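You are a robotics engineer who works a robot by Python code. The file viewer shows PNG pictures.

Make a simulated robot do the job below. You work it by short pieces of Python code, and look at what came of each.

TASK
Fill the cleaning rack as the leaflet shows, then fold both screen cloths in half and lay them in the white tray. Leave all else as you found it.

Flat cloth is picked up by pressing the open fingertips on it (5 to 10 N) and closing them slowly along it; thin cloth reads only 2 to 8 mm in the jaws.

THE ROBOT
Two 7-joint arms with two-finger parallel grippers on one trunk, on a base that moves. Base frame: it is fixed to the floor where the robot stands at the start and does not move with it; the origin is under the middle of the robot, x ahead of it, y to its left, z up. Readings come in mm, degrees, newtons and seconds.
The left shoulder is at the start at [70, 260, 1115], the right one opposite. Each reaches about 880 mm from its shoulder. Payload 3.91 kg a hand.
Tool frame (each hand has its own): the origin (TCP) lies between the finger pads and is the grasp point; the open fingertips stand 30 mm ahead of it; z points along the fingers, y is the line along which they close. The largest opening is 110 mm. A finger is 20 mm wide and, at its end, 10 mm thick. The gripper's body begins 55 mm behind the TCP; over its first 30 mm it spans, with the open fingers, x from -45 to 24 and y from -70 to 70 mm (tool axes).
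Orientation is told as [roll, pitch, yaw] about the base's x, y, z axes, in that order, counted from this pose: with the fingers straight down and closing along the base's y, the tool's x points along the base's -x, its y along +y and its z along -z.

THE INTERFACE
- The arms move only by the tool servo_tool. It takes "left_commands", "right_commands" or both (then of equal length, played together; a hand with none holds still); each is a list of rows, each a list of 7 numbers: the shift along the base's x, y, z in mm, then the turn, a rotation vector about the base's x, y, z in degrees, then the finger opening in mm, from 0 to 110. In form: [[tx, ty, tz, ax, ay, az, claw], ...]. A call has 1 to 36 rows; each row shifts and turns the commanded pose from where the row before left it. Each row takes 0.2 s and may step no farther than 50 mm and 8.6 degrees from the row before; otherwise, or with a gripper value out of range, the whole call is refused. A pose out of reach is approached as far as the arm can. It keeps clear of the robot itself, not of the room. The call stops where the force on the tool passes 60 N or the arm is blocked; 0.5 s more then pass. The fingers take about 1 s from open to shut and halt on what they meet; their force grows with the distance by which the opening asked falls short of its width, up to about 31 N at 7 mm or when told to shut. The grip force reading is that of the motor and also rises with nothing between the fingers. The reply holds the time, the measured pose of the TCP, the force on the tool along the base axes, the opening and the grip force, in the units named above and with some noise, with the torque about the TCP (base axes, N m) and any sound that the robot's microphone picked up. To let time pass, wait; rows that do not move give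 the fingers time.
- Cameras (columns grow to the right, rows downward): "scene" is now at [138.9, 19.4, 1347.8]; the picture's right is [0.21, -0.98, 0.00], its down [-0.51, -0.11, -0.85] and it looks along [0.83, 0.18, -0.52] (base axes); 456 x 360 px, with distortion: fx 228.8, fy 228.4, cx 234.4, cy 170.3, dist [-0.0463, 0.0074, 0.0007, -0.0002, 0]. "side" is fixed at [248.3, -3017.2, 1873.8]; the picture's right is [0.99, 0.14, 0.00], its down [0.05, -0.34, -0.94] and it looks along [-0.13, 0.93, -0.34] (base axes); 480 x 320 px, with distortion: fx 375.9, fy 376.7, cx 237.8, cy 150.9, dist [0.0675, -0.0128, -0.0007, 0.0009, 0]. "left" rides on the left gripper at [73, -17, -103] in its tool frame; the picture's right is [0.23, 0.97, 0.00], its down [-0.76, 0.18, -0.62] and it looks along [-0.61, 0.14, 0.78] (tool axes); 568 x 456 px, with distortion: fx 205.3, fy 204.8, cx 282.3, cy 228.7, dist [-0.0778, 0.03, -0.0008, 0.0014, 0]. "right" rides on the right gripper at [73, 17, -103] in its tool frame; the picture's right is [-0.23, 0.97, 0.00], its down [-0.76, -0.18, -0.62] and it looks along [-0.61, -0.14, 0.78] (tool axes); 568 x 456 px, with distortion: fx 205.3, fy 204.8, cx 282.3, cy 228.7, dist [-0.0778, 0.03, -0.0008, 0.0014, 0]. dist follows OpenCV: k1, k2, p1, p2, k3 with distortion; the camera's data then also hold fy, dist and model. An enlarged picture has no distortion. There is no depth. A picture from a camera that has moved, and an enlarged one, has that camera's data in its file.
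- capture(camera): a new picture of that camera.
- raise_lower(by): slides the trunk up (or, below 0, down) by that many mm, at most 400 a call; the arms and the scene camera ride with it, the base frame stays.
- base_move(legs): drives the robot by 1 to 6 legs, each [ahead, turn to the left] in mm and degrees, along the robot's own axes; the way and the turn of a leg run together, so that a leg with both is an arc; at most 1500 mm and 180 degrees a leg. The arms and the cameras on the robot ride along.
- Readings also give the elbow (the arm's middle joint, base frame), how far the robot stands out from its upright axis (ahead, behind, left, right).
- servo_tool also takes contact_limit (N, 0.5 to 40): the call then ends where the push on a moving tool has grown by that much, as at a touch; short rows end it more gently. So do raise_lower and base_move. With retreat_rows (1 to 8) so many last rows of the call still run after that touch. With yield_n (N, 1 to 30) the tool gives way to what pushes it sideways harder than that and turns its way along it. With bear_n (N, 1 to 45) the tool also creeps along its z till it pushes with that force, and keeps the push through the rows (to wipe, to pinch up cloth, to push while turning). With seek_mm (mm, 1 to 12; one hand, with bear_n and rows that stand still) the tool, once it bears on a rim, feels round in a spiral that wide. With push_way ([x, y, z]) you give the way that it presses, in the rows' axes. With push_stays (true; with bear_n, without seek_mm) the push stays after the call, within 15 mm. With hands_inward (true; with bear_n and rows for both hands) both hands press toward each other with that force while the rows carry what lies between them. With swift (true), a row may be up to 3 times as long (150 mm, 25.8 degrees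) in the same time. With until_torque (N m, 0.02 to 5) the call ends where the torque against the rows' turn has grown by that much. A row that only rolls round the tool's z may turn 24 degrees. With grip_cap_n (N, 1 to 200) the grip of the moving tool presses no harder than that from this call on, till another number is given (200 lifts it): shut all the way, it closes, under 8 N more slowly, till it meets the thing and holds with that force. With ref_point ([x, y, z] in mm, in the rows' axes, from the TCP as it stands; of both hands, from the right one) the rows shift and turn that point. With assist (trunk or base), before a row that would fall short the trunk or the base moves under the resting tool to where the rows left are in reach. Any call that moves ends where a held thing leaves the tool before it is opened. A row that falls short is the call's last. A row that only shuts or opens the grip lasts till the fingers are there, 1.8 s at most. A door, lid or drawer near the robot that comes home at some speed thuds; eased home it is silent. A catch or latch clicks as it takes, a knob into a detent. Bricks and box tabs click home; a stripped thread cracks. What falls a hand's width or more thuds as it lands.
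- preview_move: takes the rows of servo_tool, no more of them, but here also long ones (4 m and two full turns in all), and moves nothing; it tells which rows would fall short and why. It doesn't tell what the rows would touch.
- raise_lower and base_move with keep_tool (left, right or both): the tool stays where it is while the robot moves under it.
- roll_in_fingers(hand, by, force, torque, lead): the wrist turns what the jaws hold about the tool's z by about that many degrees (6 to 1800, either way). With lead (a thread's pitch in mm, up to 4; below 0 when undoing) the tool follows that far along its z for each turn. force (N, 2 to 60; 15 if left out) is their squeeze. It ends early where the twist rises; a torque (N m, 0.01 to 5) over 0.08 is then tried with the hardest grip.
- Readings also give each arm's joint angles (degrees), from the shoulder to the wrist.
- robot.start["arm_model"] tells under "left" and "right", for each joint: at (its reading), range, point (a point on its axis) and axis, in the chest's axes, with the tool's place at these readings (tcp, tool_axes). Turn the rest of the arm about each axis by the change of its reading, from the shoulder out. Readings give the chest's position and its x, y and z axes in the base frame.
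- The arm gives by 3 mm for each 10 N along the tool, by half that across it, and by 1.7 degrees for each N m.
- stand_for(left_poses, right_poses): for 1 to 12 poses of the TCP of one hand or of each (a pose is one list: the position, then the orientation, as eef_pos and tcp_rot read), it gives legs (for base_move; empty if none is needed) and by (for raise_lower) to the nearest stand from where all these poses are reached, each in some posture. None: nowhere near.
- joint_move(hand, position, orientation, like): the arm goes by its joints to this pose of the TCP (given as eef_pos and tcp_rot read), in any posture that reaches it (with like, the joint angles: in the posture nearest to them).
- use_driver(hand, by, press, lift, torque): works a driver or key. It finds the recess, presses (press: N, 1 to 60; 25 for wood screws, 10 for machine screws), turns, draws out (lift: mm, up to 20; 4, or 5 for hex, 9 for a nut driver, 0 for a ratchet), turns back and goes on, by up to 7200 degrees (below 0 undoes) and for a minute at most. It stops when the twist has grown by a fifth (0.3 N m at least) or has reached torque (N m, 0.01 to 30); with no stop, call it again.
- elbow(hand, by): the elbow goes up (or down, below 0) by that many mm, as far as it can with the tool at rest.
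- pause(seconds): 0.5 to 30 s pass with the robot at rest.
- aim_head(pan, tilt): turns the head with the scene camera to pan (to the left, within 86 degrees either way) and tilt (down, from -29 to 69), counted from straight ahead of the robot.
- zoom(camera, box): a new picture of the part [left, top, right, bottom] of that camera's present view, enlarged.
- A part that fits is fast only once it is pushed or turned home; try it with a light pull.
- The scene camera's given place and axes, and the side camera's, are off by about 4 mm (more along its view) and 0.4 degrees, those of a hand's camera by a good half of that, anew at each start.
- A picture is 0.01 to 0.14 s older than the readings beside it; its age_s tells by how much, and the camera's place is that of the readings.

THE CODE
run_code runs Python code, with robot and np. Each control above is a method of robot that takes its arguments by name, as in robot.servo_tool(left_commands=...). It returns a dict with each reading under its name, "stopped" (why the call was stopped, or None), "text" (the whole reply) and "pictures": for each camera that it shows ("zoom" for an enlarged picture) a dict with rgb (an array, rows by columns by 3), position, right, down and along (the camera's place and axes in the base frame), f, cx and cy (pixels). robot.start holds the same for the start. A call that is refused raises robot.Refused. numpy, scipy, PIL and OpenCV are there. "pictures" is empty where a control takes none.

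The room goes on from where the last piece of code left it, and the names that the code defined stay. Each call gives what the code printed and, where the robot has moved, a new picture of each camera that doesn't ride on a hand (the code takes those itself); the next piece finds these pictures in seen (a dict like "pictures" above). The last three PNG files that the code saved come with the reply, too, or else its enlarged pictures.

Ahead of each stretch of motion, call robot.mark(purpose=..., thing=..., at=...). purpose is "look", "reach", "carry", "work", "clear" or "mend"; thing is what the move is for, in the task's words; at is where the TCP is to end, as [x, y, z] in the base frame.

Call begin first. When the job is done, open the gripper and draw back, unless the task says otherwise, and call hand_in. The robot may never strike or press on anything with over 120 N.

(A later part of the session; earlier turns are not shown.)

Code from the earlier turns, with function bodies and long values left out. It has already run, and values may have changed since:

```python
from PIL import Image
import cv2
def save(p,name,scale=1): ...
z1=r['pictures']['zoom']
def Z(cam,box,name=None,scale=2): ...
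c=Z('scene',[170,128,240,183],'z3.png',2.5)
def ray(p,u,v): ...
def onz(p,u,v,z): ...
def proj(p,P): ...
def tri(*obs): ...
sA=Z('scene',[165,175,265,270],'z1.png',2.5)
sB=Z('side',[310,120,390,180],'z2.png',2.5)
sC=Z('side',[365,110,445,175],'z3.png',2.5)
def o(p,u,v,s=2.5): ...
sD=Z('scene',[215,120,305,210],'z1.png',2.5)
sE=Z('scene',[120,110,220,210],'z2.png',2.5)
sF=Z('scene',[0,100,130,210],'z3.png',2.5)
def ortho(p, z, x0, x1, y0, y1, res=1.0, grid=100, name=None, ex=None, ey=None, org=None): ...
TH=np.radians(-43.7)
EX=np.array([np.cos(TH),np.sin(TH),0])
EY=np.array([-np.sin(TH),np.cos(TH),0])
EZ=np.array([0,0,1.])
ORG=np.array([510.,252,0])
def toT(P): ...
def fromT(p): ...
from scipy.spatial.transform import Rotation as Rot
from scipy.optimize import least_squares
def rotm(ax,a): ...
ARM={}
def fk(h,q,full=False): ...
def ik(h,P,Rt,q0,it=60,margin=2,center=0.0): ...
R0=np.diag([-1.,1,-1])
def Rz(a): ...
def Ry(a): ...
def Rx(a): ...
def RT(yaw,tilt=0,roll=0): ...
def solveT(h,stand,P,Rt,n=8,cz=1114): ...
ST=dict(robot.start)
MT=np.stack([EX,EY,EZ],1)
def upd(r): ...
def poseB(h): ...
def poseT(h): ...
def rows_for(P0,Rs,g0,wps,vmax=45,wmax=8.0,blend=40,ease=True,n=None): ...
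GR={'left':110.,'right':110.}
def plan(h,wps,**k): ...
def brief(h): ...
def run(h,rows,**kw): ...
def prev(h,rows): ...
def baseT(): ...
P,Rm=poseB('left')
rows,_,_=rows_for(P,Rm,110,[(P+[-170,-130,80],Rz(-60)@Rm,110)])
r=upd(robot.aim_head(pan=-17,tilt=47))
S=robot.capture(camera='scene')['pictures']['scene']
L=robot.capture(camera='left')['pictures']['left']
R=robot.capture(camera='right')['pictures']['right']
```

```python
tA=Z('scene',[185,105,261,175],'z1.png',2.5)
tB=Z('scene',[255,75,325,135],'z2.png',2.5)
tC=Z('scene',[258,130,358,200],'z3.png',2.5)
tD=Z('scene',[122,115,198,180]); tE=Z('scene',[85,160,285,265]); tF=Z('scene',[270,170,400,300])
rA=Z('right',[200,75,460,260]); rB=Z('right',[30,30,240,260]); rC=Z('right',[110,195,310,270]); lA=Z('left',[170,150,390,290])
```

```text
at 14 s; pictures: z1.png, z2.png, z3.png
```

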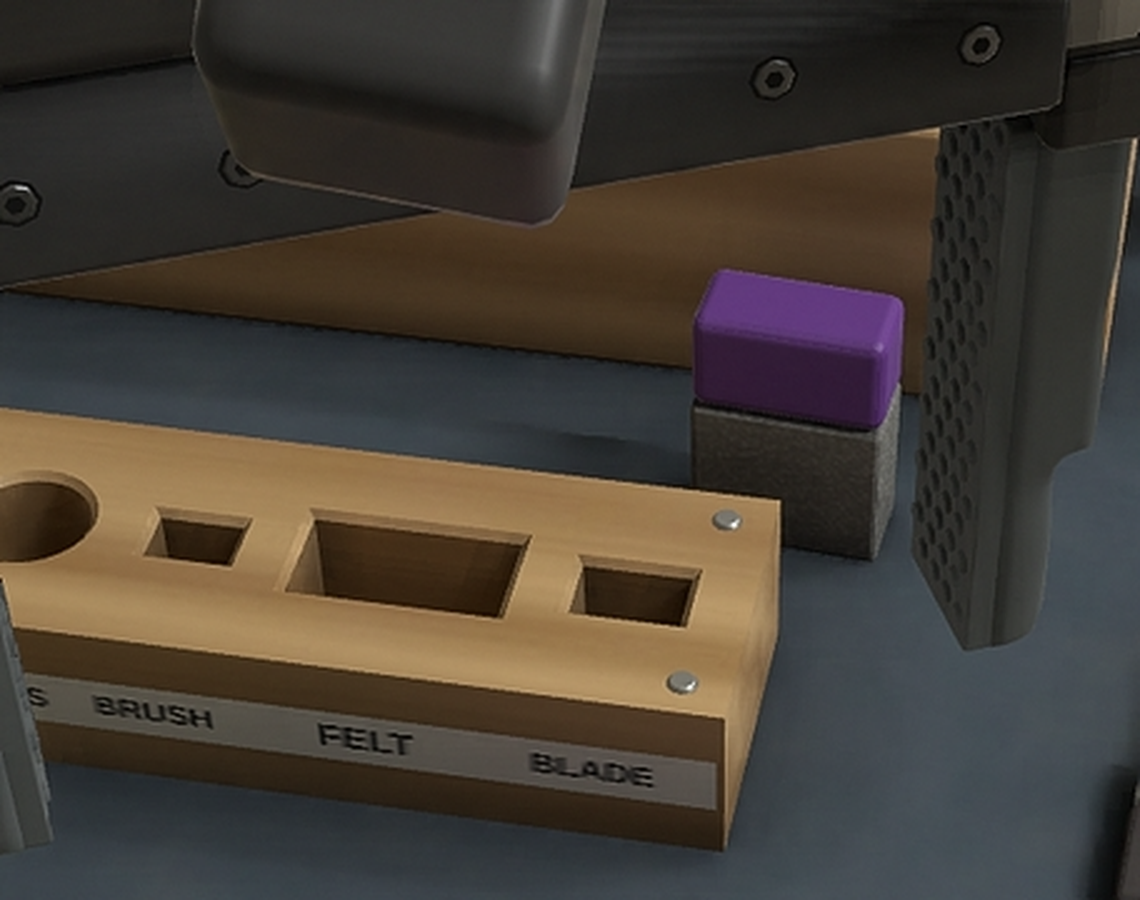

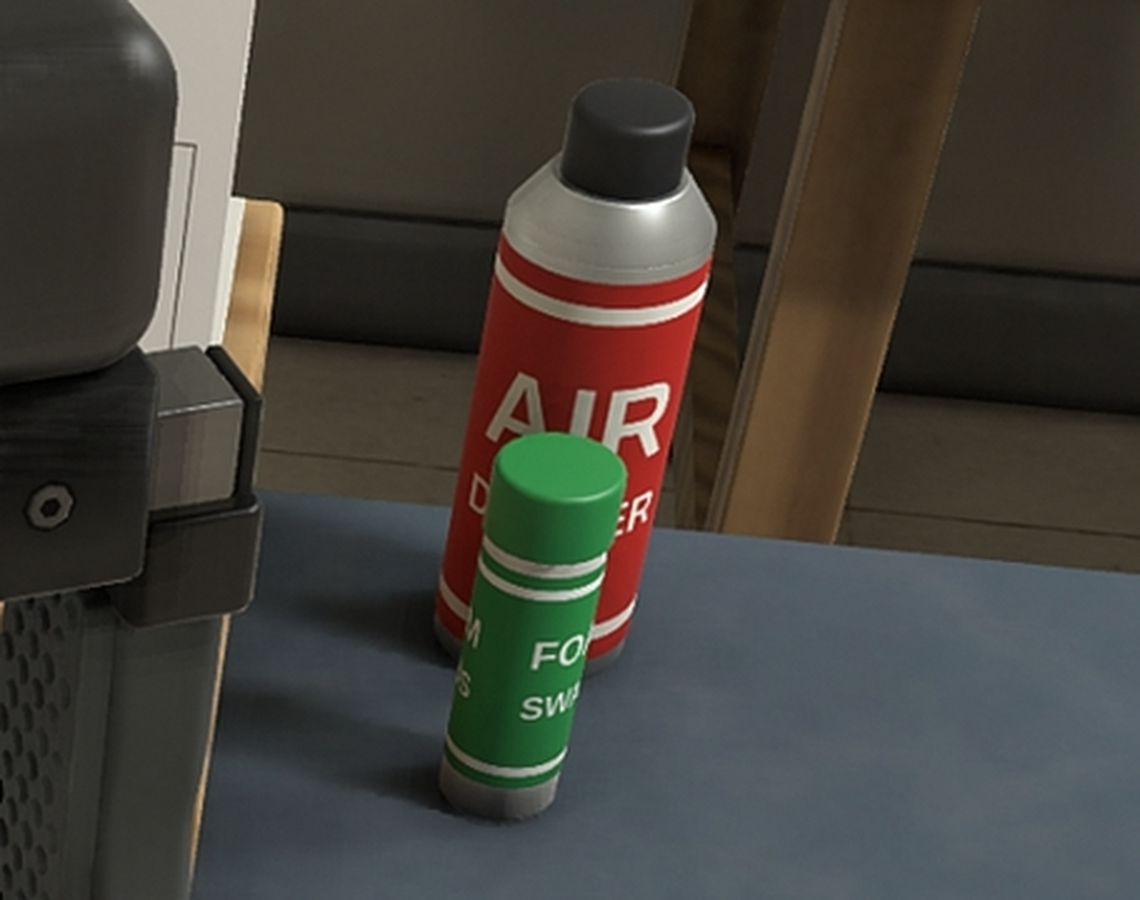

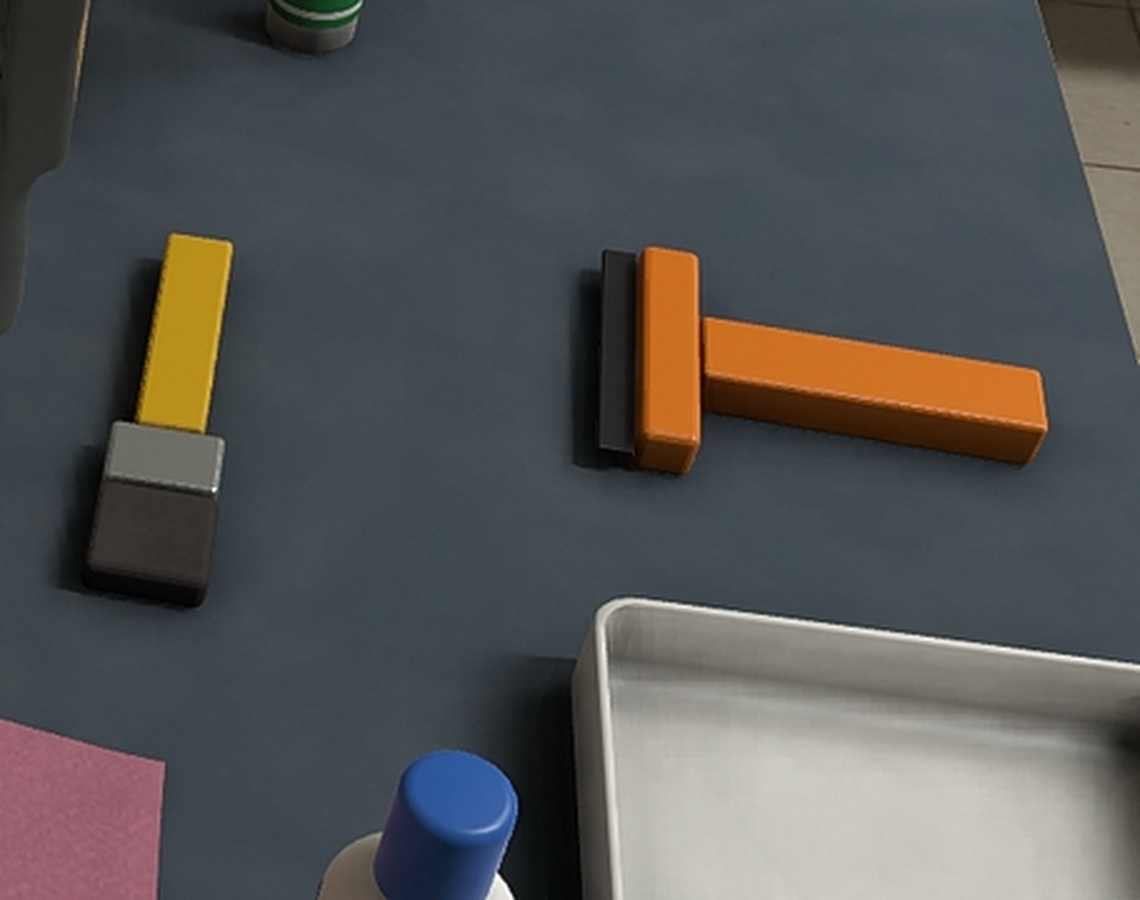

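```python
save(tD,'z1.png',2.5);save(tE,'z2.png',2.5);save(tF,'z3.png',2.5)
```

```text
at 14 s; pictures: z1.png, z2.png, z3.png
```

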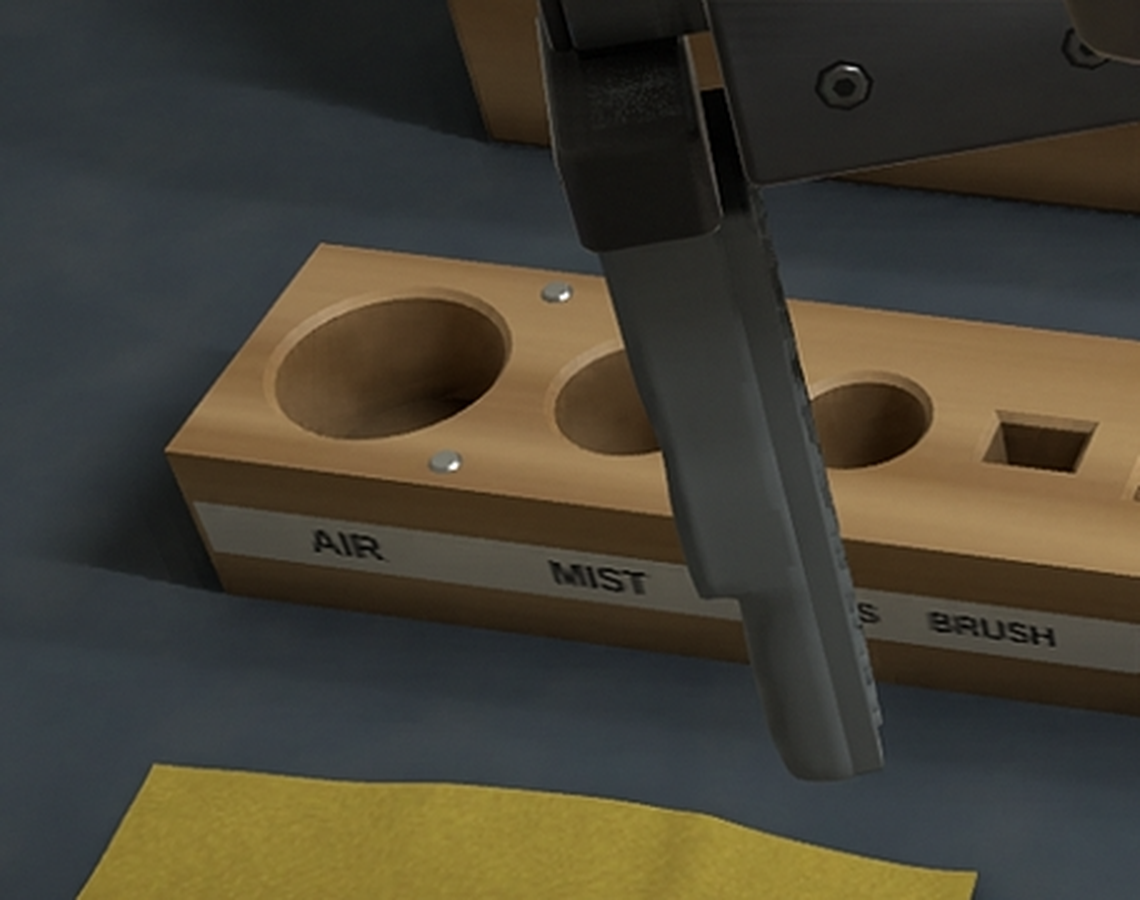

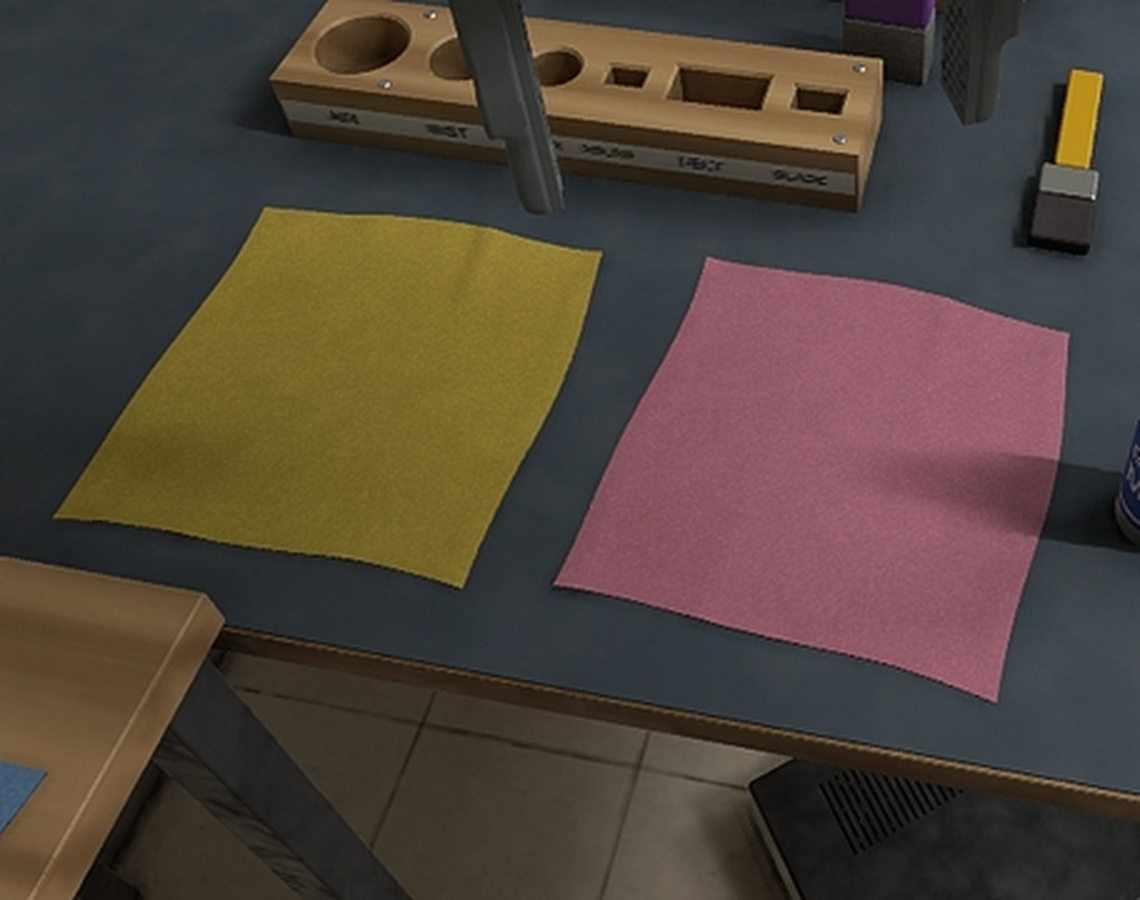

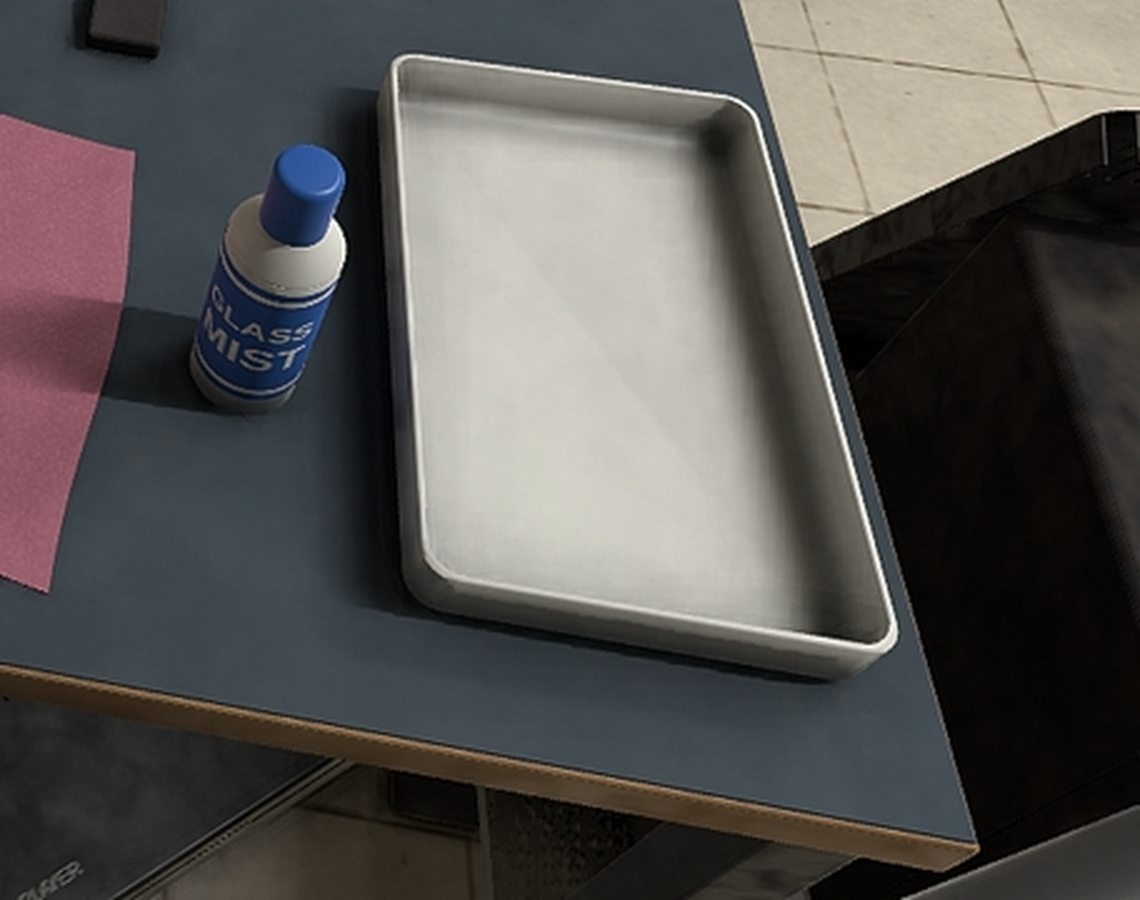

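```python
save(rA,'z1.png',2);save(rB,'z2.png',2);save(lA,'z3.png',2)
```

```text
at 14 s; pictures: z1.png, z2.png, z3.png
```

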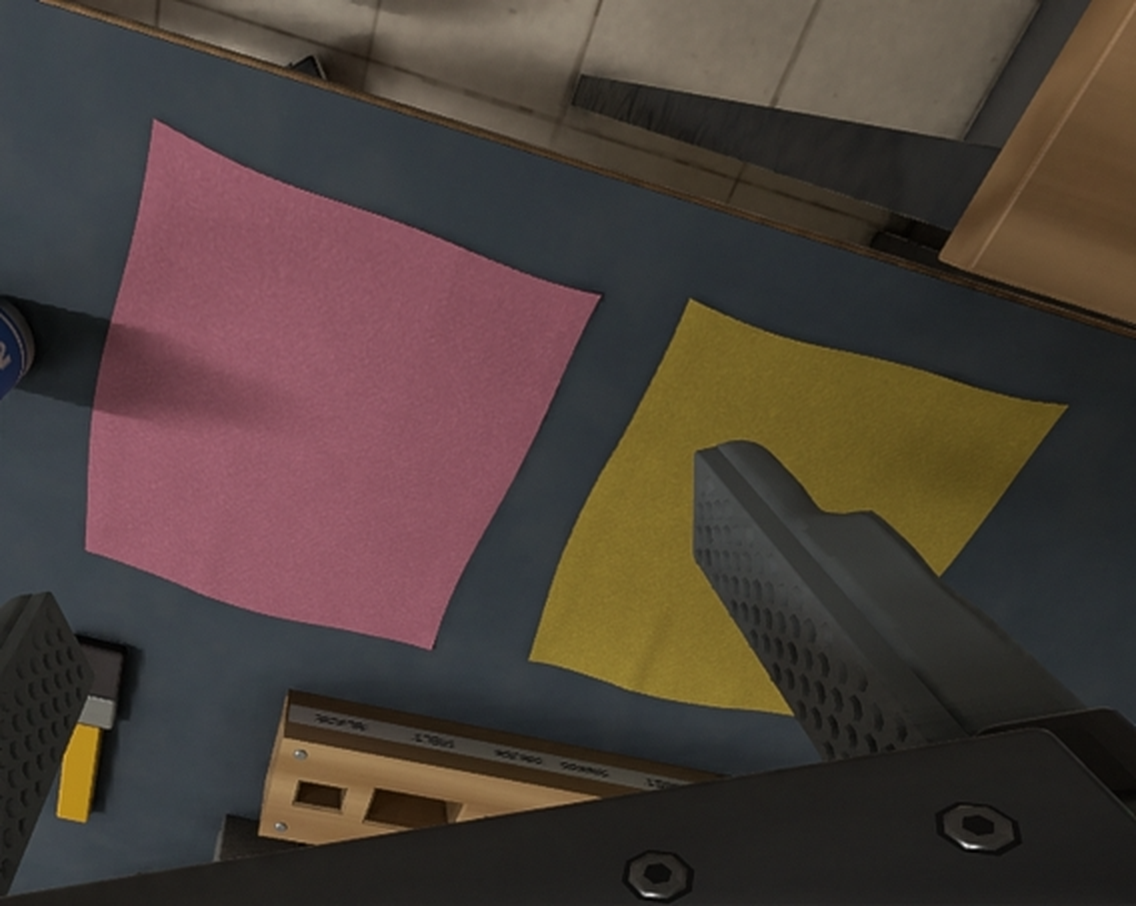

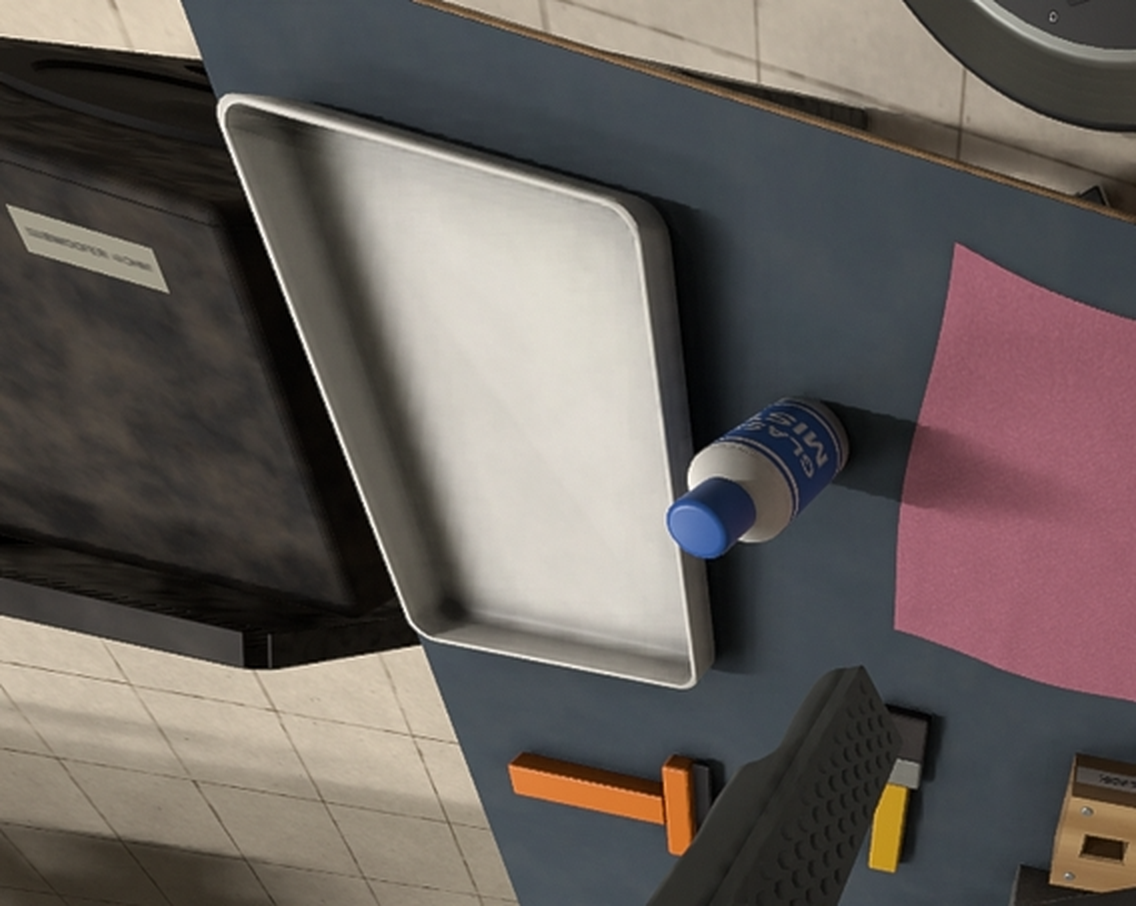

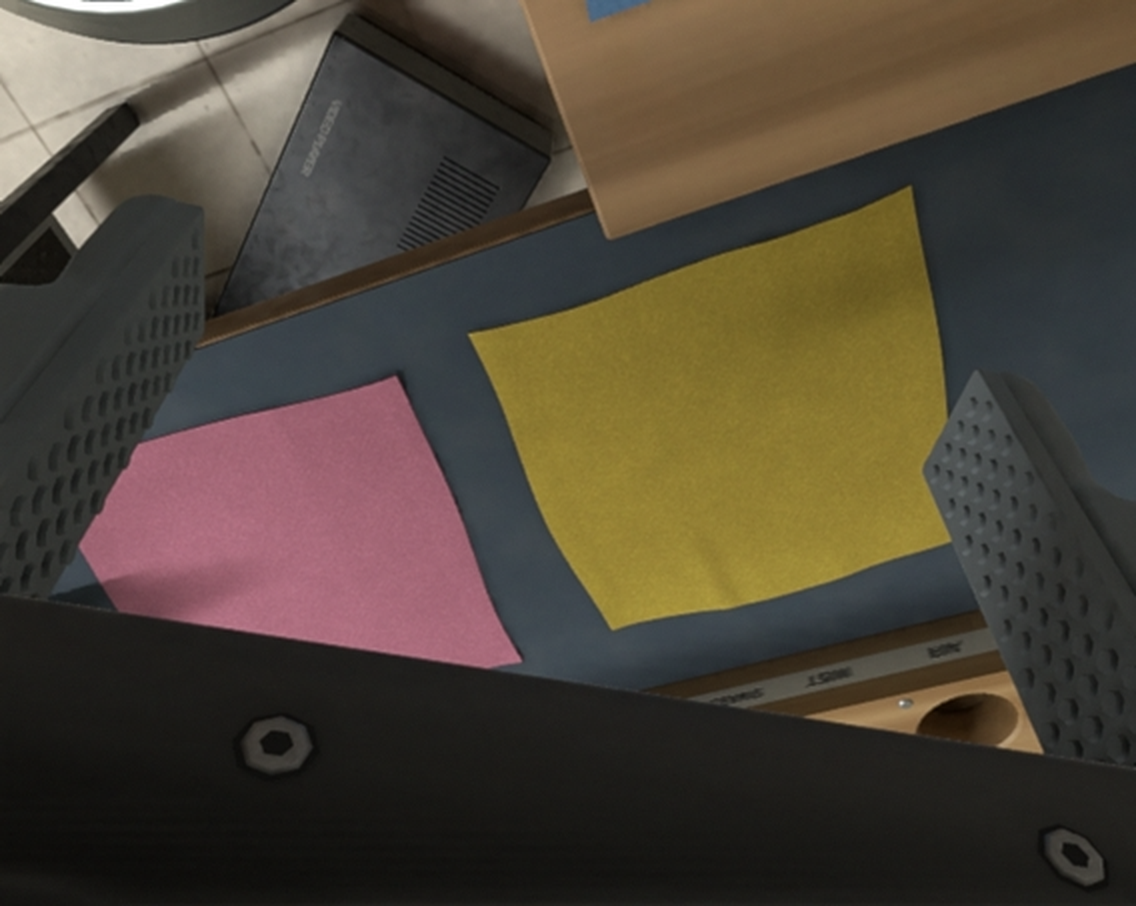

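```python
def tag(cam,grp,*ps):
    for p in ps: p['cam']=cam; p['grp']=grp
tag('scene','s0',c,sA,sD,sE,sF); tag('scene','s1',tA,tB,tC,tD,tE,tF,S); tag('side','d',sB,sC); tag('right','r1',rA,rB,rC,R); tag('left','l1',lA,L)
def h2(p,u,v): return o(p,u,v,2)
OBS=dict(
 pinkNR=[o(sA,27,258),o(tE,996,702),o(tF,48,593),h2(rA,154,120),h2(rB,956,242),o(sB,494,196)],
 pinkNL=[o(sE,365,603),o(tE,554,585),h2(rA,602,295),h2(lA,398,376),o(sB,682,149)],
 pinkFL=[o(c,318,628),o(tE,707,257),h2(rA,433,649),h2(lA,521,662),o(sB,907,220)],
 pinkFR=[o(sA,487,120),o(tC,164,763),h2(rA,86,549),h2(rB,895,628),o(sB,717,271)],
 yelNR=[o(sE,326,576),o(tE,463,588),h2(rA,690,298),h2(lA,469,333),o(sB,705,137)],
 yelNL=[o(tE,54,517),h2(rA,1068,405),h2(lA,912,185),o(sB,863,89)],
 yelFR=[o(c,217,554),o(tD,976,872),h2(rA,529,658),h2(lA,612,630)],
 yelFL=[o(sE,565,342),o(tD,154,765)],
 rTFR=[o(c,577,553),o(tA,724,718),h2(rA,283,737),o(sB,917,200)],
 rBFR=[o(c,587,694),o(tA,724,851),h2(rA,289,690),o(sB,910,262)],
 rTBR=[o(c,822,481),o(tA,780,501),h2(rA,259,834),o(sB,1025,228)],
 rTFL=[o(c,113,152),o(tD,165,450)], rTBL=[o(c,327,102),o(tD,321,243)], rBFL=[o(c,127,266),o(tD,224,592)],
 s1=[o(c,587,526),o(tA,682,682),h2(rA,300,754)], s2=[o(c,772,471),o(tA,727,520),h2(rA,280,826)],
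 s3=[o(c,209,212),o(tD,445,461),h2(lA,905,704)], s4=[o(c,386,169),o(tD,556,292)],
 tcorner=[o(sA,258,821),o(tF,977,844),o(sB,183,275)],
 bluetop=[o(c,247,750),o(tC,460,793),h2(rB,697,525),o(sB,570,72)],
 airtop=[o(sD,832,156),o(tB,634,104),o(sC,571,320)], greentop=[o(sD,689,302),o(tB,560,466),o(sC,457,370)],
 feltBFR=[o(c,958,611),o(tA,873,560)],
)
PLANES=dict(cloth=['pinkNR','pinkNL','pinkFL','pinkFR','yelNR','yelNL','yelFR','yelFL'],table=['rBFR','rBFL','tcorner','feltBFR'],rtop=['rTFR','rTBR','rTFL','rTBL'],scr=['s1','s2','s3','s4'])
PR,RR_=poseB('right'); PL,RL_=poseB('left')
# fingertip inner corners: (picture,u,v), hand pose, sign x, sign y, half gap
TIPS=[(o(tA,912,552),PR,RR_,-1,-1,55),(o(tA,966,648),PR,RR_,1,-1,55),(o(tD,884,768),PR,RR_,1,1,55),
      (h2(rA,695,453),PR,RR_,1,1,55),(h2(rA,695,556),PR,RR_,-1,1,55),(h2(rA,49,592),PR,RR_,1,-1,55),(h2(rA,93,672),PR,RR_,-1,-1,55),
      (h2(lA,203,208),PL,RL_,1,-1,55),(h2(lA,977,370),PL,RL_,1,1,55),(h2(lA,923,468),PL,RL_,-1,1,55)]
CAMS=['scene','side','right','left']; SIG=dict(scene=(4,0.4),side=(4,0.4),right=(2.3,0.23),left=(2.3,0.23))
def corr(p,x,g=None):
    A=np.stack([p['right'],p['down'],p['along']],1); u,_,vt=np.linalg.svd(A); A=u@vt
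    pos=p['position']+A@x[:3]; A2=A@Rot.from_rotvec(np.radians(x[3:6])).as_matrix()
    if g is not None: pos=pos+g[:3]; A2=Rot.from_rotvec(np.radians(g[3:])).as_matrix()@A2
    q=dict(p); q.update(position=pos,right=A2[:,0],down=A2[:,1],along=A2[:,2]); return q
EXTRA=[]
def bundle(verbose=True):
    global CX,GX,PTS,PZ,TIPG
    names=list(OBS); grps=sorted({ob[0]['grp'] for n in names for ob in OBS[n]}); pl=list(PLANES)
    P0=np.array([tri(*OBS[n])[0] for n in names])
    x0=np.r_[np.zeros(24+6*len(grps)),P0.ravel(),[np.mean([P0[names.index(n)][2] for n in PLANES[k]]) for k in pl],10,30,0]
    def un(x):
        cx={c_:x[6*i:6*i+6] for i,c_ in enumerate(CAMS)}; gx={g:x[24+6*i:30+6*i] for i,g in enumerate(grps)}; k=24+6*len(grps)
        pts=dict(zip(names,x[k:k+3*len(names)].reshape(-1,3))); k+=3*len(names); return cx,gx,pts,dict(zip(pl,x[k:k+len(pl)])),x[-3:]
    def res(x,det=False):
        cx,gx,pts,pz,tg=un(x); r=[];cache={};D=[]
        def cp(p):
            if id(p) not in cache: cache[id(p)]=corr(p,cx[p['cam']],gx.get(p['grp']))
            return cache[id(p)]
        for n in names:
            for p,u,v in OBS[n]:
                e=(proj(cp(p),pts[n])[0]-[u,v]); r+=list(e/0.8); D.append((n,p['grp'],e))
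        for (p,u,v),P,Rm,sx,sy,hg in TIPS:
            e=proj(cp(p),P+Rm@[sx*tg[0],sy*(hg+tg[2]),tg[1]])[0]-[u,v]; r+=list(e/(0.4*p['f']/np.linalg.norm(P-p['position']))); D.append(('tip',p['grp'],e))
        for c_ in CAMS: r+=list(cx[c_][:3]/SIG[c_][0])+list(cx[c_][3:]/SIG[c_][1])
        for g in grps: r+=list(gx[g][:3]/0.4)+list(gx[g][3:]/0.07)
        for k in pl:
            for n in PLANES[k]: r.append((pts[n][2]-pz[k])/(0.7 if k=='cloth' else 0.3))
        r.append((pz['cloth']-pz['table']-1.5)/1.0); r+=[(tg[0]-10)/1,(tg[1]-30)/0.7,tg[2]/0.5]
        for f in EXTRA: r+=list(np.atleast_1d(f(pts,pz)))
        return D if det else np.array(r)
    sol=least_squares(res,x0,loss='soft_l1',f_scale=2,x_scale='jac',max_nfev=25)
    CX,GX,PTS,PZ,TIPG=un(sol.x)
    if verbose:
        print('cost',sol.cost,len(sol.fun),'tip',TIPG,PZ)
        for c_ in CAMS: print(c_,np.round(CX[c_],2).tolist())
        for g in GX: print(g,np.round(GX[g],2).tolist())
        print([(n,g,e.round(1).tolist()) for n,g,e in res(sol.x,True) if np.linalg.norm(e)>1.5])
def C(p,cam=None):
    return corr(p,CX[cam or p['cam']],GX.get(p.get('grp')))
bundle()
for n in PTS: print(n,toT(PTS[n]))
```

```text
cost 25.211363688399402 258 tip [ 9.3 29.8  0.8] {'cloth': np.float64(800.7330088624848), 'table': np.float64(799.3120199801978), 'rtop': np.float64(844.1632164660056), 'scr': np.float64(844.8253028051231)}
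scene [2.16, -1.87, 0.97, 0.21, -0.04, -0.17]
side [1.0, -1.51, -0.25, -0.05, -0.2, 0.04]
right [-2.7, 1.28, 2.06, -0.04, 0.06, 0.06]
left [-0.03, -0.23, 1.83, 0.38, -0.24, 0.04]
d [0.01, 0.0, 0.01, -0.0, 0.0, 0.01]
l1 [0.01, -0.02, -0.04, 0.02, 0.02, -0.02]
r1 [0.02, -0.09, -0.02, 0.01, -0.01, -0.0]
s0 [-0.11, 0.06, 0.03, 0.04, -0.03, -0.01]
s1 [0.03, -0.14, -0.05, -0.01, 0.04, 0.02]
[('rBFL', 's0', [0.0, 1.7]), ('bluetop', 'r1', [-0.3, 1.8])]
pinkNR [ 26.7 289.6 800.8]
pinkNL [ 43.  486.9 801.2]
pinkFL [239.9 469.1 800.9]
pinkFR [223.7 272.7 800.6]
yelNR [ 34.5 525.8 800.5]
yelNL [ 33.4 723.4 800.4]
yelFR [233.2 526.6 800.8]
yelFL [231.  723.  800.5]
rTFR [289.3 395.  844.2]
rBFR [288.9 394.8 799.2]
rTBR [368.8 395.  844.1]
rTFL [289.3 735.3 844.1]
rTBL [368.9 735.2 844.2]
rBFL [288.7 735.8 799.4]
s1 [298.7 406.8 844.9]
s2 [358.6 406.7 844.8]
s3 [296.6 669.  844.8]
s4 [360.4 669.  844.8]
tcorner [  0.9  -4.2 799.2]
bluetop [126.5 224.9 926.4]
airtop [624.  238.3 949.4]
greentop [549.5 245.  893.8]
feltBFR [401.4 374.3 799.4]
at 14 s; pictures: none, as the robot has not moved
```

```python
ZT=799.5; ZR=844.3
def orthoT(p,z,x0,x1,y0,y1,res,grid,name=None): return ortho(C(p),z,x0,x1,y0,y1,res,grid,name,EX,EY,ORG)
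def pT(p,u,v,z,s=2.5): return toT(onz(C(p),(u+0.5)/s-0.5,(v+0.5)/s-0.5,z))
def tT(*obs):
    P,e=tri(*[(C(p),u,v) for p,u,v in obs]); return toT(P),e
im=np.vstack([orthoT(p,ZR,280,380,390,740,0.3,10) for p in (c,tD,tA)]); Image.fromarray(im).save('z1.png')
print('brush hole',[pT(tA,*q,ZR)[:2] for q in [(157,507),(252,516),(232,566),(135,557)]])
print('felt hole',[pT(tA,*q,ZR)[:2] for q in [(311,508),(533,535),(505,618),(277,590)]])
print('blade hole',[pT(tA,*q,ZR)[:2] for q in [(580,555),(703,568),(687,627),(562,612)]])
print('brush handle end top',tT(o(tC,170,234),o(sD,403,503)),tT(o(tC,233,241),o(sD,422,521)))
print('ferrule',tT(o(tC,113,421),o(sD,228,549)),tT(o(tC,224,437),o(sD,264,578)),tT(o(tC,218,490),o(sD,220,596)))
print('bristle',tT(o(tC,204,605),o(sD,157,639)))
print('blade handle end',tT(o(tC,1047,428),o(sD,697,826)),tT(o(tC,1040,370),o(sD,750,802)),tT(o(tC,1030,464),o(sD,698,852)))
print('blade handle root',tT(o(tC,705,377),o(sD,553,694)),tT(o(tC,707,318),o(sD,603,675)))
print('blade head',tT(o(tC,699,440),o(sD,486,711)),tT(o(tC,697,254),o(sD,655,651)),tT(o(tC,645,247),o(sD,638,636)))
print('felt',tT(o(tA,875,430),o(c,957,478)),tT(o(tA,693,403),o(c,877,416)),tT(o(tA,898,385),o(c,1032,462)),tT(o(tA,800,310),o(c,953,358)))
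```

```text
brush hole [array([338. , 549.4]), array([339. , 524.8]), array([319.9, 524.2]), array([318.7, 548.9])]
felt hole [array([344.7, 511. ]), array([344.8, 453.6]), array([313.6, 453.5]), array([313.3, 510.8])]
blade hole [array([339.5, 440.4]), array([340.3, 409.5]), array([318.5, 409.4]), array([318.2, 440.3])]
brush handle end top (array([421.9, 285.3, 809.8]), [0.7, 0.7]) (array([419. , 266.2, 811.6]), [0.0, 0.0])
ferrule (array([335. , 295.9, 811. ]), [0.1, 0.1]) (array([333.3, 264.7, 812.7]), [0.5, 0.5]) (array([311.8, 265.2, 811.9]), [0.4, 0.4])
bristle (array([280. , 265.7, 800.8]), [0.5, 0.5])
blade handle end (array([376.4,  36.5, 813.6]), [0.8, 0.8]) (array([400.7,  34.9, 814.4]), [0.2, 0.2]) (array([377.3,  36. , 799.9]), [0.4, 0.4])
blade handle root (array([383. , 129.5, 812.9]), [0.6, 0.6]) (array([407.3, 127.4, 814. ]), [0.3, 0.3])
blade head (array([353.1, 133.9, 814.9]), [0.1, 0.1]) (array([435.8, 128.3, 814.2]), [0.3, 0.3]) (array([439.3, 142.8, 811.8]), [0.4, 0.4])
felt (array([402.1, 375.4, 843.6]), [0.1, 0.1]) (array([405.3, 424.2, 842.4]), [0.5, 0.5]) (array([425.6, 372.5, 842.1]), [1.1, 1.1]) (array([415.5, 398. , 869.1]), [0.0, 0.0])
at 14 s; pictures: z1.png
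```

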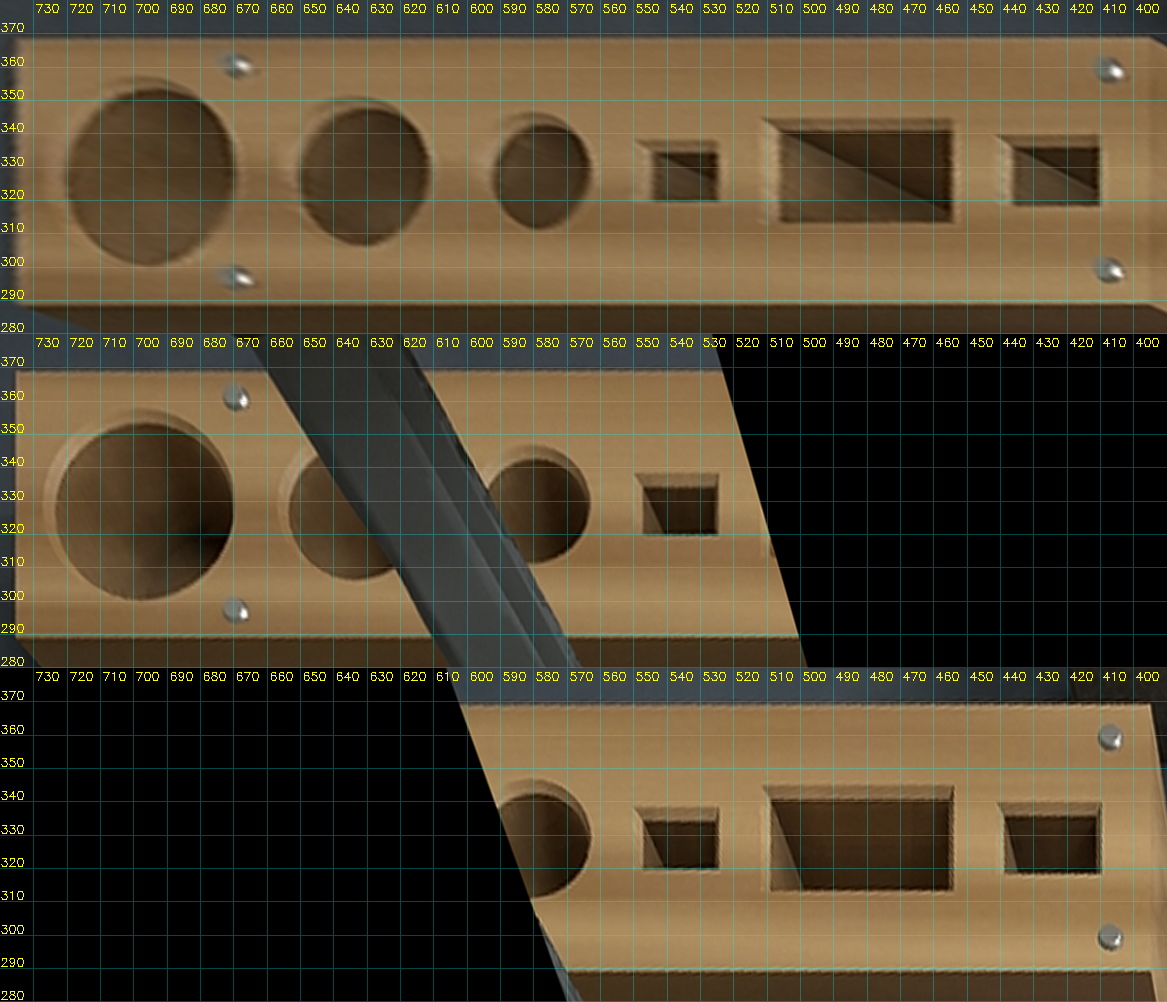

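```python
def circ(cx,cy,z,r,n=48): return np.array([fromT((cx+r*np.cos(a),cy+r*np.sin(a),z)) for a in np.linspace(0,2*np.pi,n)])
def overlay(p,curves,name,s=2.5,cam=None,col=(255,255,0)):
    q=C(p,cam); im=np.ascontiguousarray(np.array(Image.fromarray(p['rgb'].astype(np.uint8)).resize((int(p['rgb'].shape[1]*s),int(p['rgb'].shape[0]*s)),Image.LANCZOS)))
    for cv in curves:
        uv=(proj(q,cv)+0.5)*s-0.5; cv2.polylines(im,[np.round(uv*8).astype(np.int32)],False,col,1,cv2.LINE_AA,3)
    if name: Image.fromarray(im).save(name)
    return im
cur=[circ(624,238.3,z,r) for z,r in [(ZT,25),(ZT+118,25),(ZT+150,13)]]+[circ(549.5,245,z,r) for z,r in [(ZT,14),(ZT+76,15),(ZT+94,15)]]+[circ(126.5,224.9,z,r) for z,r in [(ZT,19),(ZT+88,19),(ZT+127,11)]]
overlay(sD,cur,'z1.png'); overlay(tB,cur,'z2.png')
print('nozzle',tT(o(sD,868,158),o(sC,603,335)))
print('stand corners',tT(o(sD,447,458),o(sC,401,449)),tT(o(sD,452,293),o(sC,417,331)),tT(o(sD,781,192),o(tB,281,205)))
print('leaflet bottom',tT(o(sD,464,272),o(sC,441,322)))
z1['cam']='scene';z1['grp']='s0'
print('leaflet top',tT(o(z1,369,85,1),o(S,691,36)),tT(o(z1,150,36,1),o(S,371,22)))
lf=Z('scene',[262,5,290,110]); 
print(toT(ST['right_elbow']))
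```

```text
nozzle (array([646.8, 237.8, 944. ]), [0.6, 0.6])
stand corners (array([474.8, 321.6, 800.5]), [0.9, 0.9]) (array([474.6, 322. , 886.8]), [0.5, 0.5]) (array([680.5, 320.9, 887.9]), [0.3, 0.3])
leaflet bottom (array([486.4, 328.9, 893.3]), [1.1, 1.1])
leaflet top (array([ 636.8,  330.5, 1152.7]), [0.1, 0.1]) (array([ 630.7,  747.9, 1153. ]), [2.3, 2.3])
[ 118.2  137.  1389.4]
at 14 s; pictures: z1.png, z2.png
```

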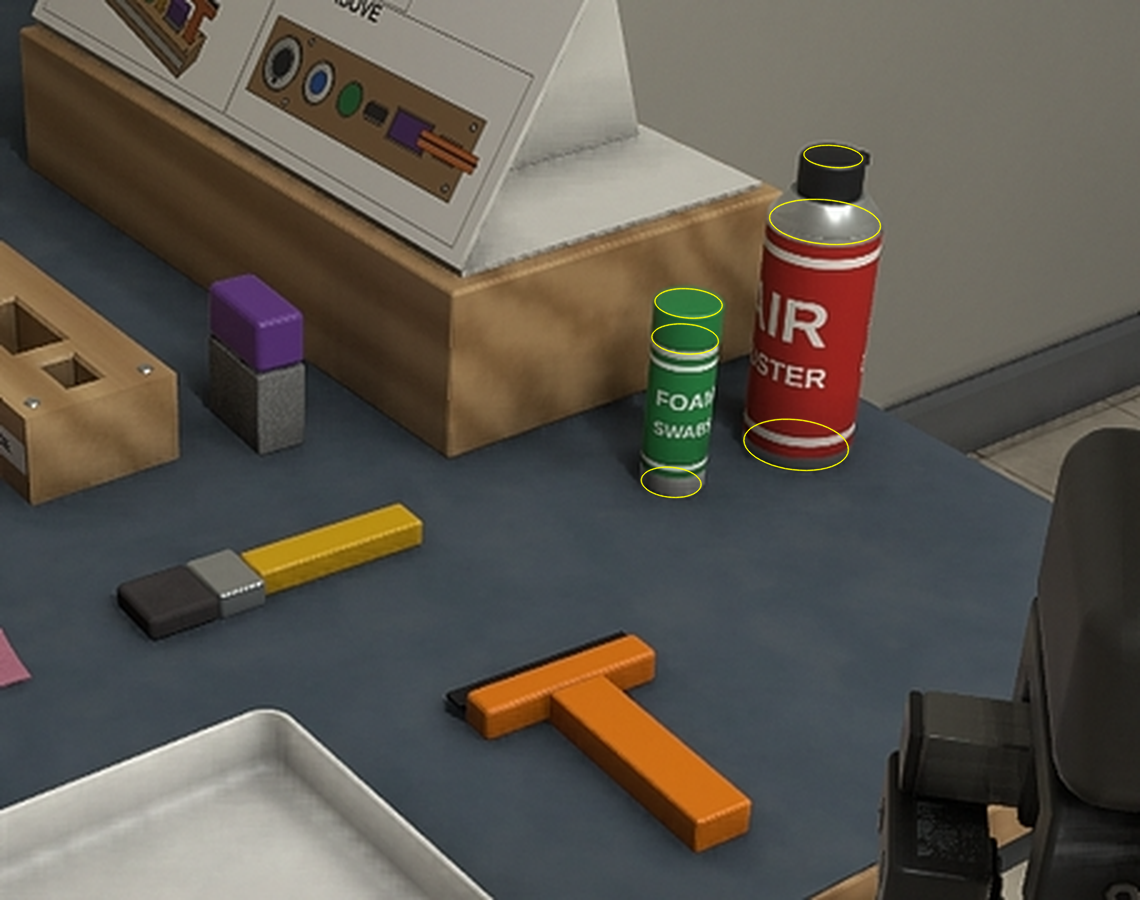

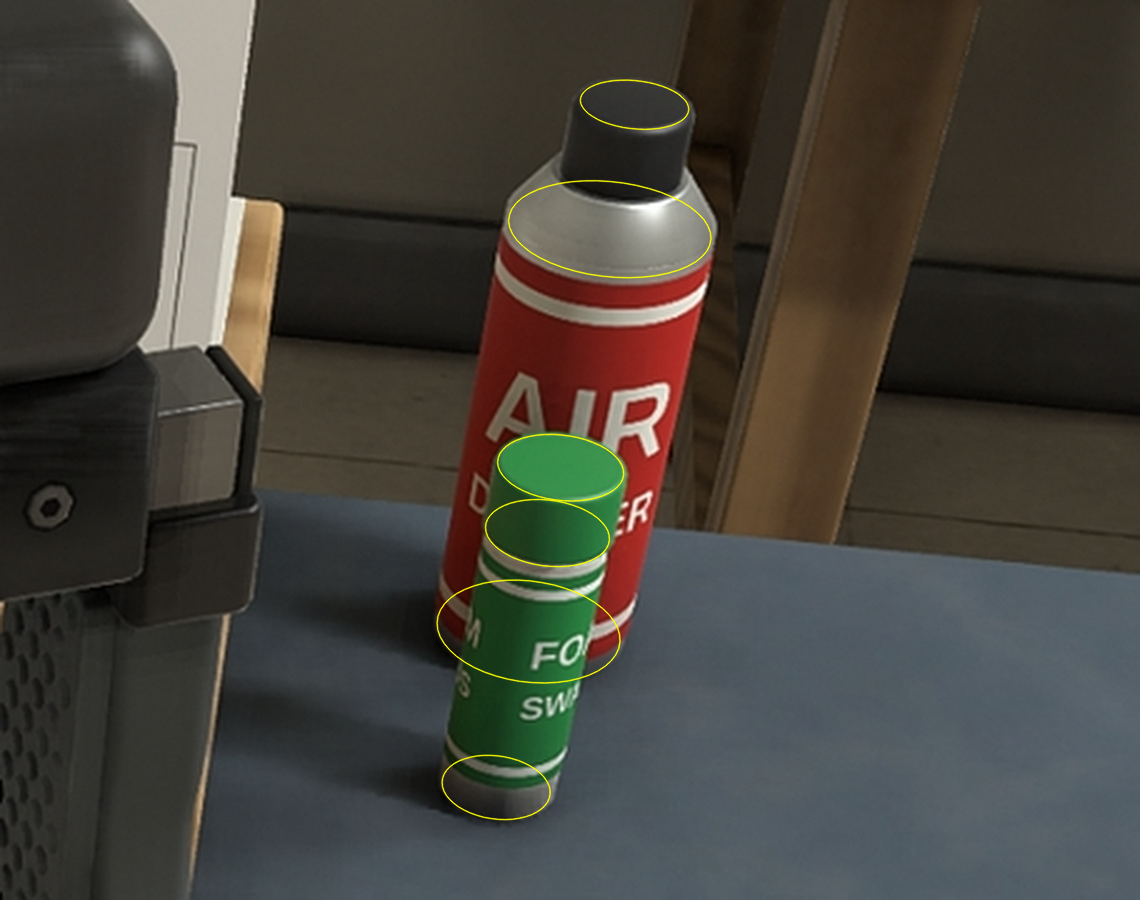

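```python
def solveU(h,stand,P,Rt,cz=1114,n=4):
    Xr,Yr,psi=stand; Rb=Rz(psi); p=Rb.T@(np.array(P,float)-[Xr,Yr,cz]); Rr=Rb.T@Rt
    best=None
    save_r=ARM[h]['rng'].copy(); ARM[h]['rng'][6]=[-400,400]
    for q0 in ([100,30,-120,50,-50,10,100],[90,40,-140,40,-40,50,100],[90,40,-95,50,-70,0,100],[80,40,-135,30,-40,50,-100])[:n]:
        q,e,ea=ik(h,p,Rr,q0,it=70,margin=3)
        if e<1.5 and ea<1 and q[2]<-60:
            mg=min(np.min(np.minimum(q-save_r[:,0],save_r[:,1]-q)[[0,1,2,4,5]]),q[3]-12)
            if best is None or mg>best[0]: best=(mg,q)
    ARM[h]['rng'][:]=save_r
    return best
out=[]
for psi in (60,70,80):
  for t in (10,20,30):
    for a1 in (-10,15):
      for cz in (1114,1200):
        st=(-320,278,psi)
        g=solveU('right',st,(624,238,902),RT(a1,t),cz)
        if g is None: continue
        p1=solveU('right',st,(329,698,955),RT(a1+180,t),cz); p2=solveU('right',st,(329,698,905),RT(a1+180,t),cz)
        print(psi,t,a1,cz,'g',round(g[0]),g[1].round(),'| p',None if p1 is None else (round(p1[0]),p1[1].round()),None if p2 is None else round(p2[0]))
```

```text
60 10 -10 1200 g 1 [  87.   55. -144.   13.  -56.   46. -221.] | p (3, array([  98.,   13., -144.,   29.,  -65.,   58.,    4.])) 3
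60 10 15 1200 g 3 [  88.   57. -142.   15.  -54.   47.  114.] | p None None
60 20 -10 1114 g 14 [ 116.   69. -133.   43.  -69.    6.  136.] | p None None
60 20 -10 1200 g 23 [  95.   70. -119.   42.  -61.    4.  137.] | p None None
60 20 15 1114 g 15 [ 114.   74. -122.   43.  -69.    6.  106.] | p None None
60 20 15 1200 g 25 [  98.   74. -122.   46.  -54.   11.  114.] | p None None
60 30 -10 1114 g 18 [ 120.   76. -129.   60.  -66.  -13.  141.] | p None None
60 30 -10 1200 g 28 [  98.   76. -119.   59.  -55.  -12.  144.] | p None None
60 30 15 1114 g 21 [ 116.   84. -117.   61.  -63.   -8.  111.] | p None None
60 30 15 1200 g 35 [ 78.  83. -92.  61. -49.  -6. 113.] | p None None
70 10 -10 1200 g 7 [  95.   74. -140.   24.  -59.   35.  134.] | p (8, array([ 102.,   37., -123.,   49.,  -76.,   34.,    3.])) 14
70 10 15 1200 g 8 [  91.   75. -134.   20.  -60.   38.  105.] | p (9, array([ 104.,   31., -138.,   46.,  -72.,   45.,  -21.])) 10
70 20 -10 1114 g 4 [ 126.   87. -117.   41.  -80.  -16.  121.] | p (3, array([ 110.,   30., -144.,   38.,  -79.,   64.,   -8.])) 7
70 20 -10 1200 g 21 [ 105.   87. -123.   47.  -63.   -1.  133.] | p (10, array([ 100.,   33., -133.,   38.,  -74.,   54.,   -4.])) 15
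70 20 15 1114 g 5 [ 94.  90. -80.  41. -79. -12.  92.] | p None None
70 20 15 1200 g 25 [ 79.  91. -95.  48. -59.   6. 106.] | p None None
70 30 -10 1114 g 10 [ 92.  95. -85.  61. -74. -24. 131.] | p None None
70 30 -10 1200 g 29 [ 78.  93. -96.  63. -55. -15. 139.] | p None 3
70 30 15 1114 g 18 [ 91. 100. -85.  63. -66. -11. 104.] | p None None
70 30 15 1200 g 40 [ 78.  98. -99.  65. -44.  -2. 115.] | p None None
80 10 -10 1200 g 7 [  91.   86. -139.   19.  -59.   39.  128.] | p (3, array([ 117.,   54., -144.,   71.,  -62.,   35.,   16.])) 10
80 10 15 1200 g 7 [  91.   88. -138.   19.  -57.   42.  103.] | p (4, array([ 107.,   53., -125.,   60.,  -80.,   29.,  -21.])) 11
80 20 -10 1114 g 7 [ 73. 102. -72.  43. -77.  -9. 119.] | p (3, array([ 122.,   51., -144.,   58.,  -76.,   51.,    2.])) 3
80 20 -10 1200 g 25 [  80.  101. -102.   47.  -59.    3.  131.] | p (3, array([ 114.,   54., -144.,   63.,  -61.,   47.,   11.])) 10
80 20 15 1114 g 9 [  80.  104.  -75.   40.  -75.   -3. -269.] | p None None
80 20 15 1200 g 30 [  81.  104. -104.   48.  -54.   12.  106.] | p (4, array([ 105.,   44., -142.,   44.,  -80.,   55.,  -32.])) 7
80 30 -10 1114 g 13 [ 89. 110. -84.  62. -71. -21. 127.] | p None 3
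80 30 -10 1200 g 33 [  82.  108. -104.   63.  -51.  -11.  138.] | p (3, array([ 101.,   50., -131.,   41.,  -81.,   59.,  -13.])) 12
80 30 15 1114 g 20 [ 88. 114. -85.  62. -64.  -7. 101.] | p None None
80 30 15 1200 g 35 [  84.  112. -107.   63.  -42.    2.  112.] | p None None
at 14 s; pictures: none, as the robot has not moved
```

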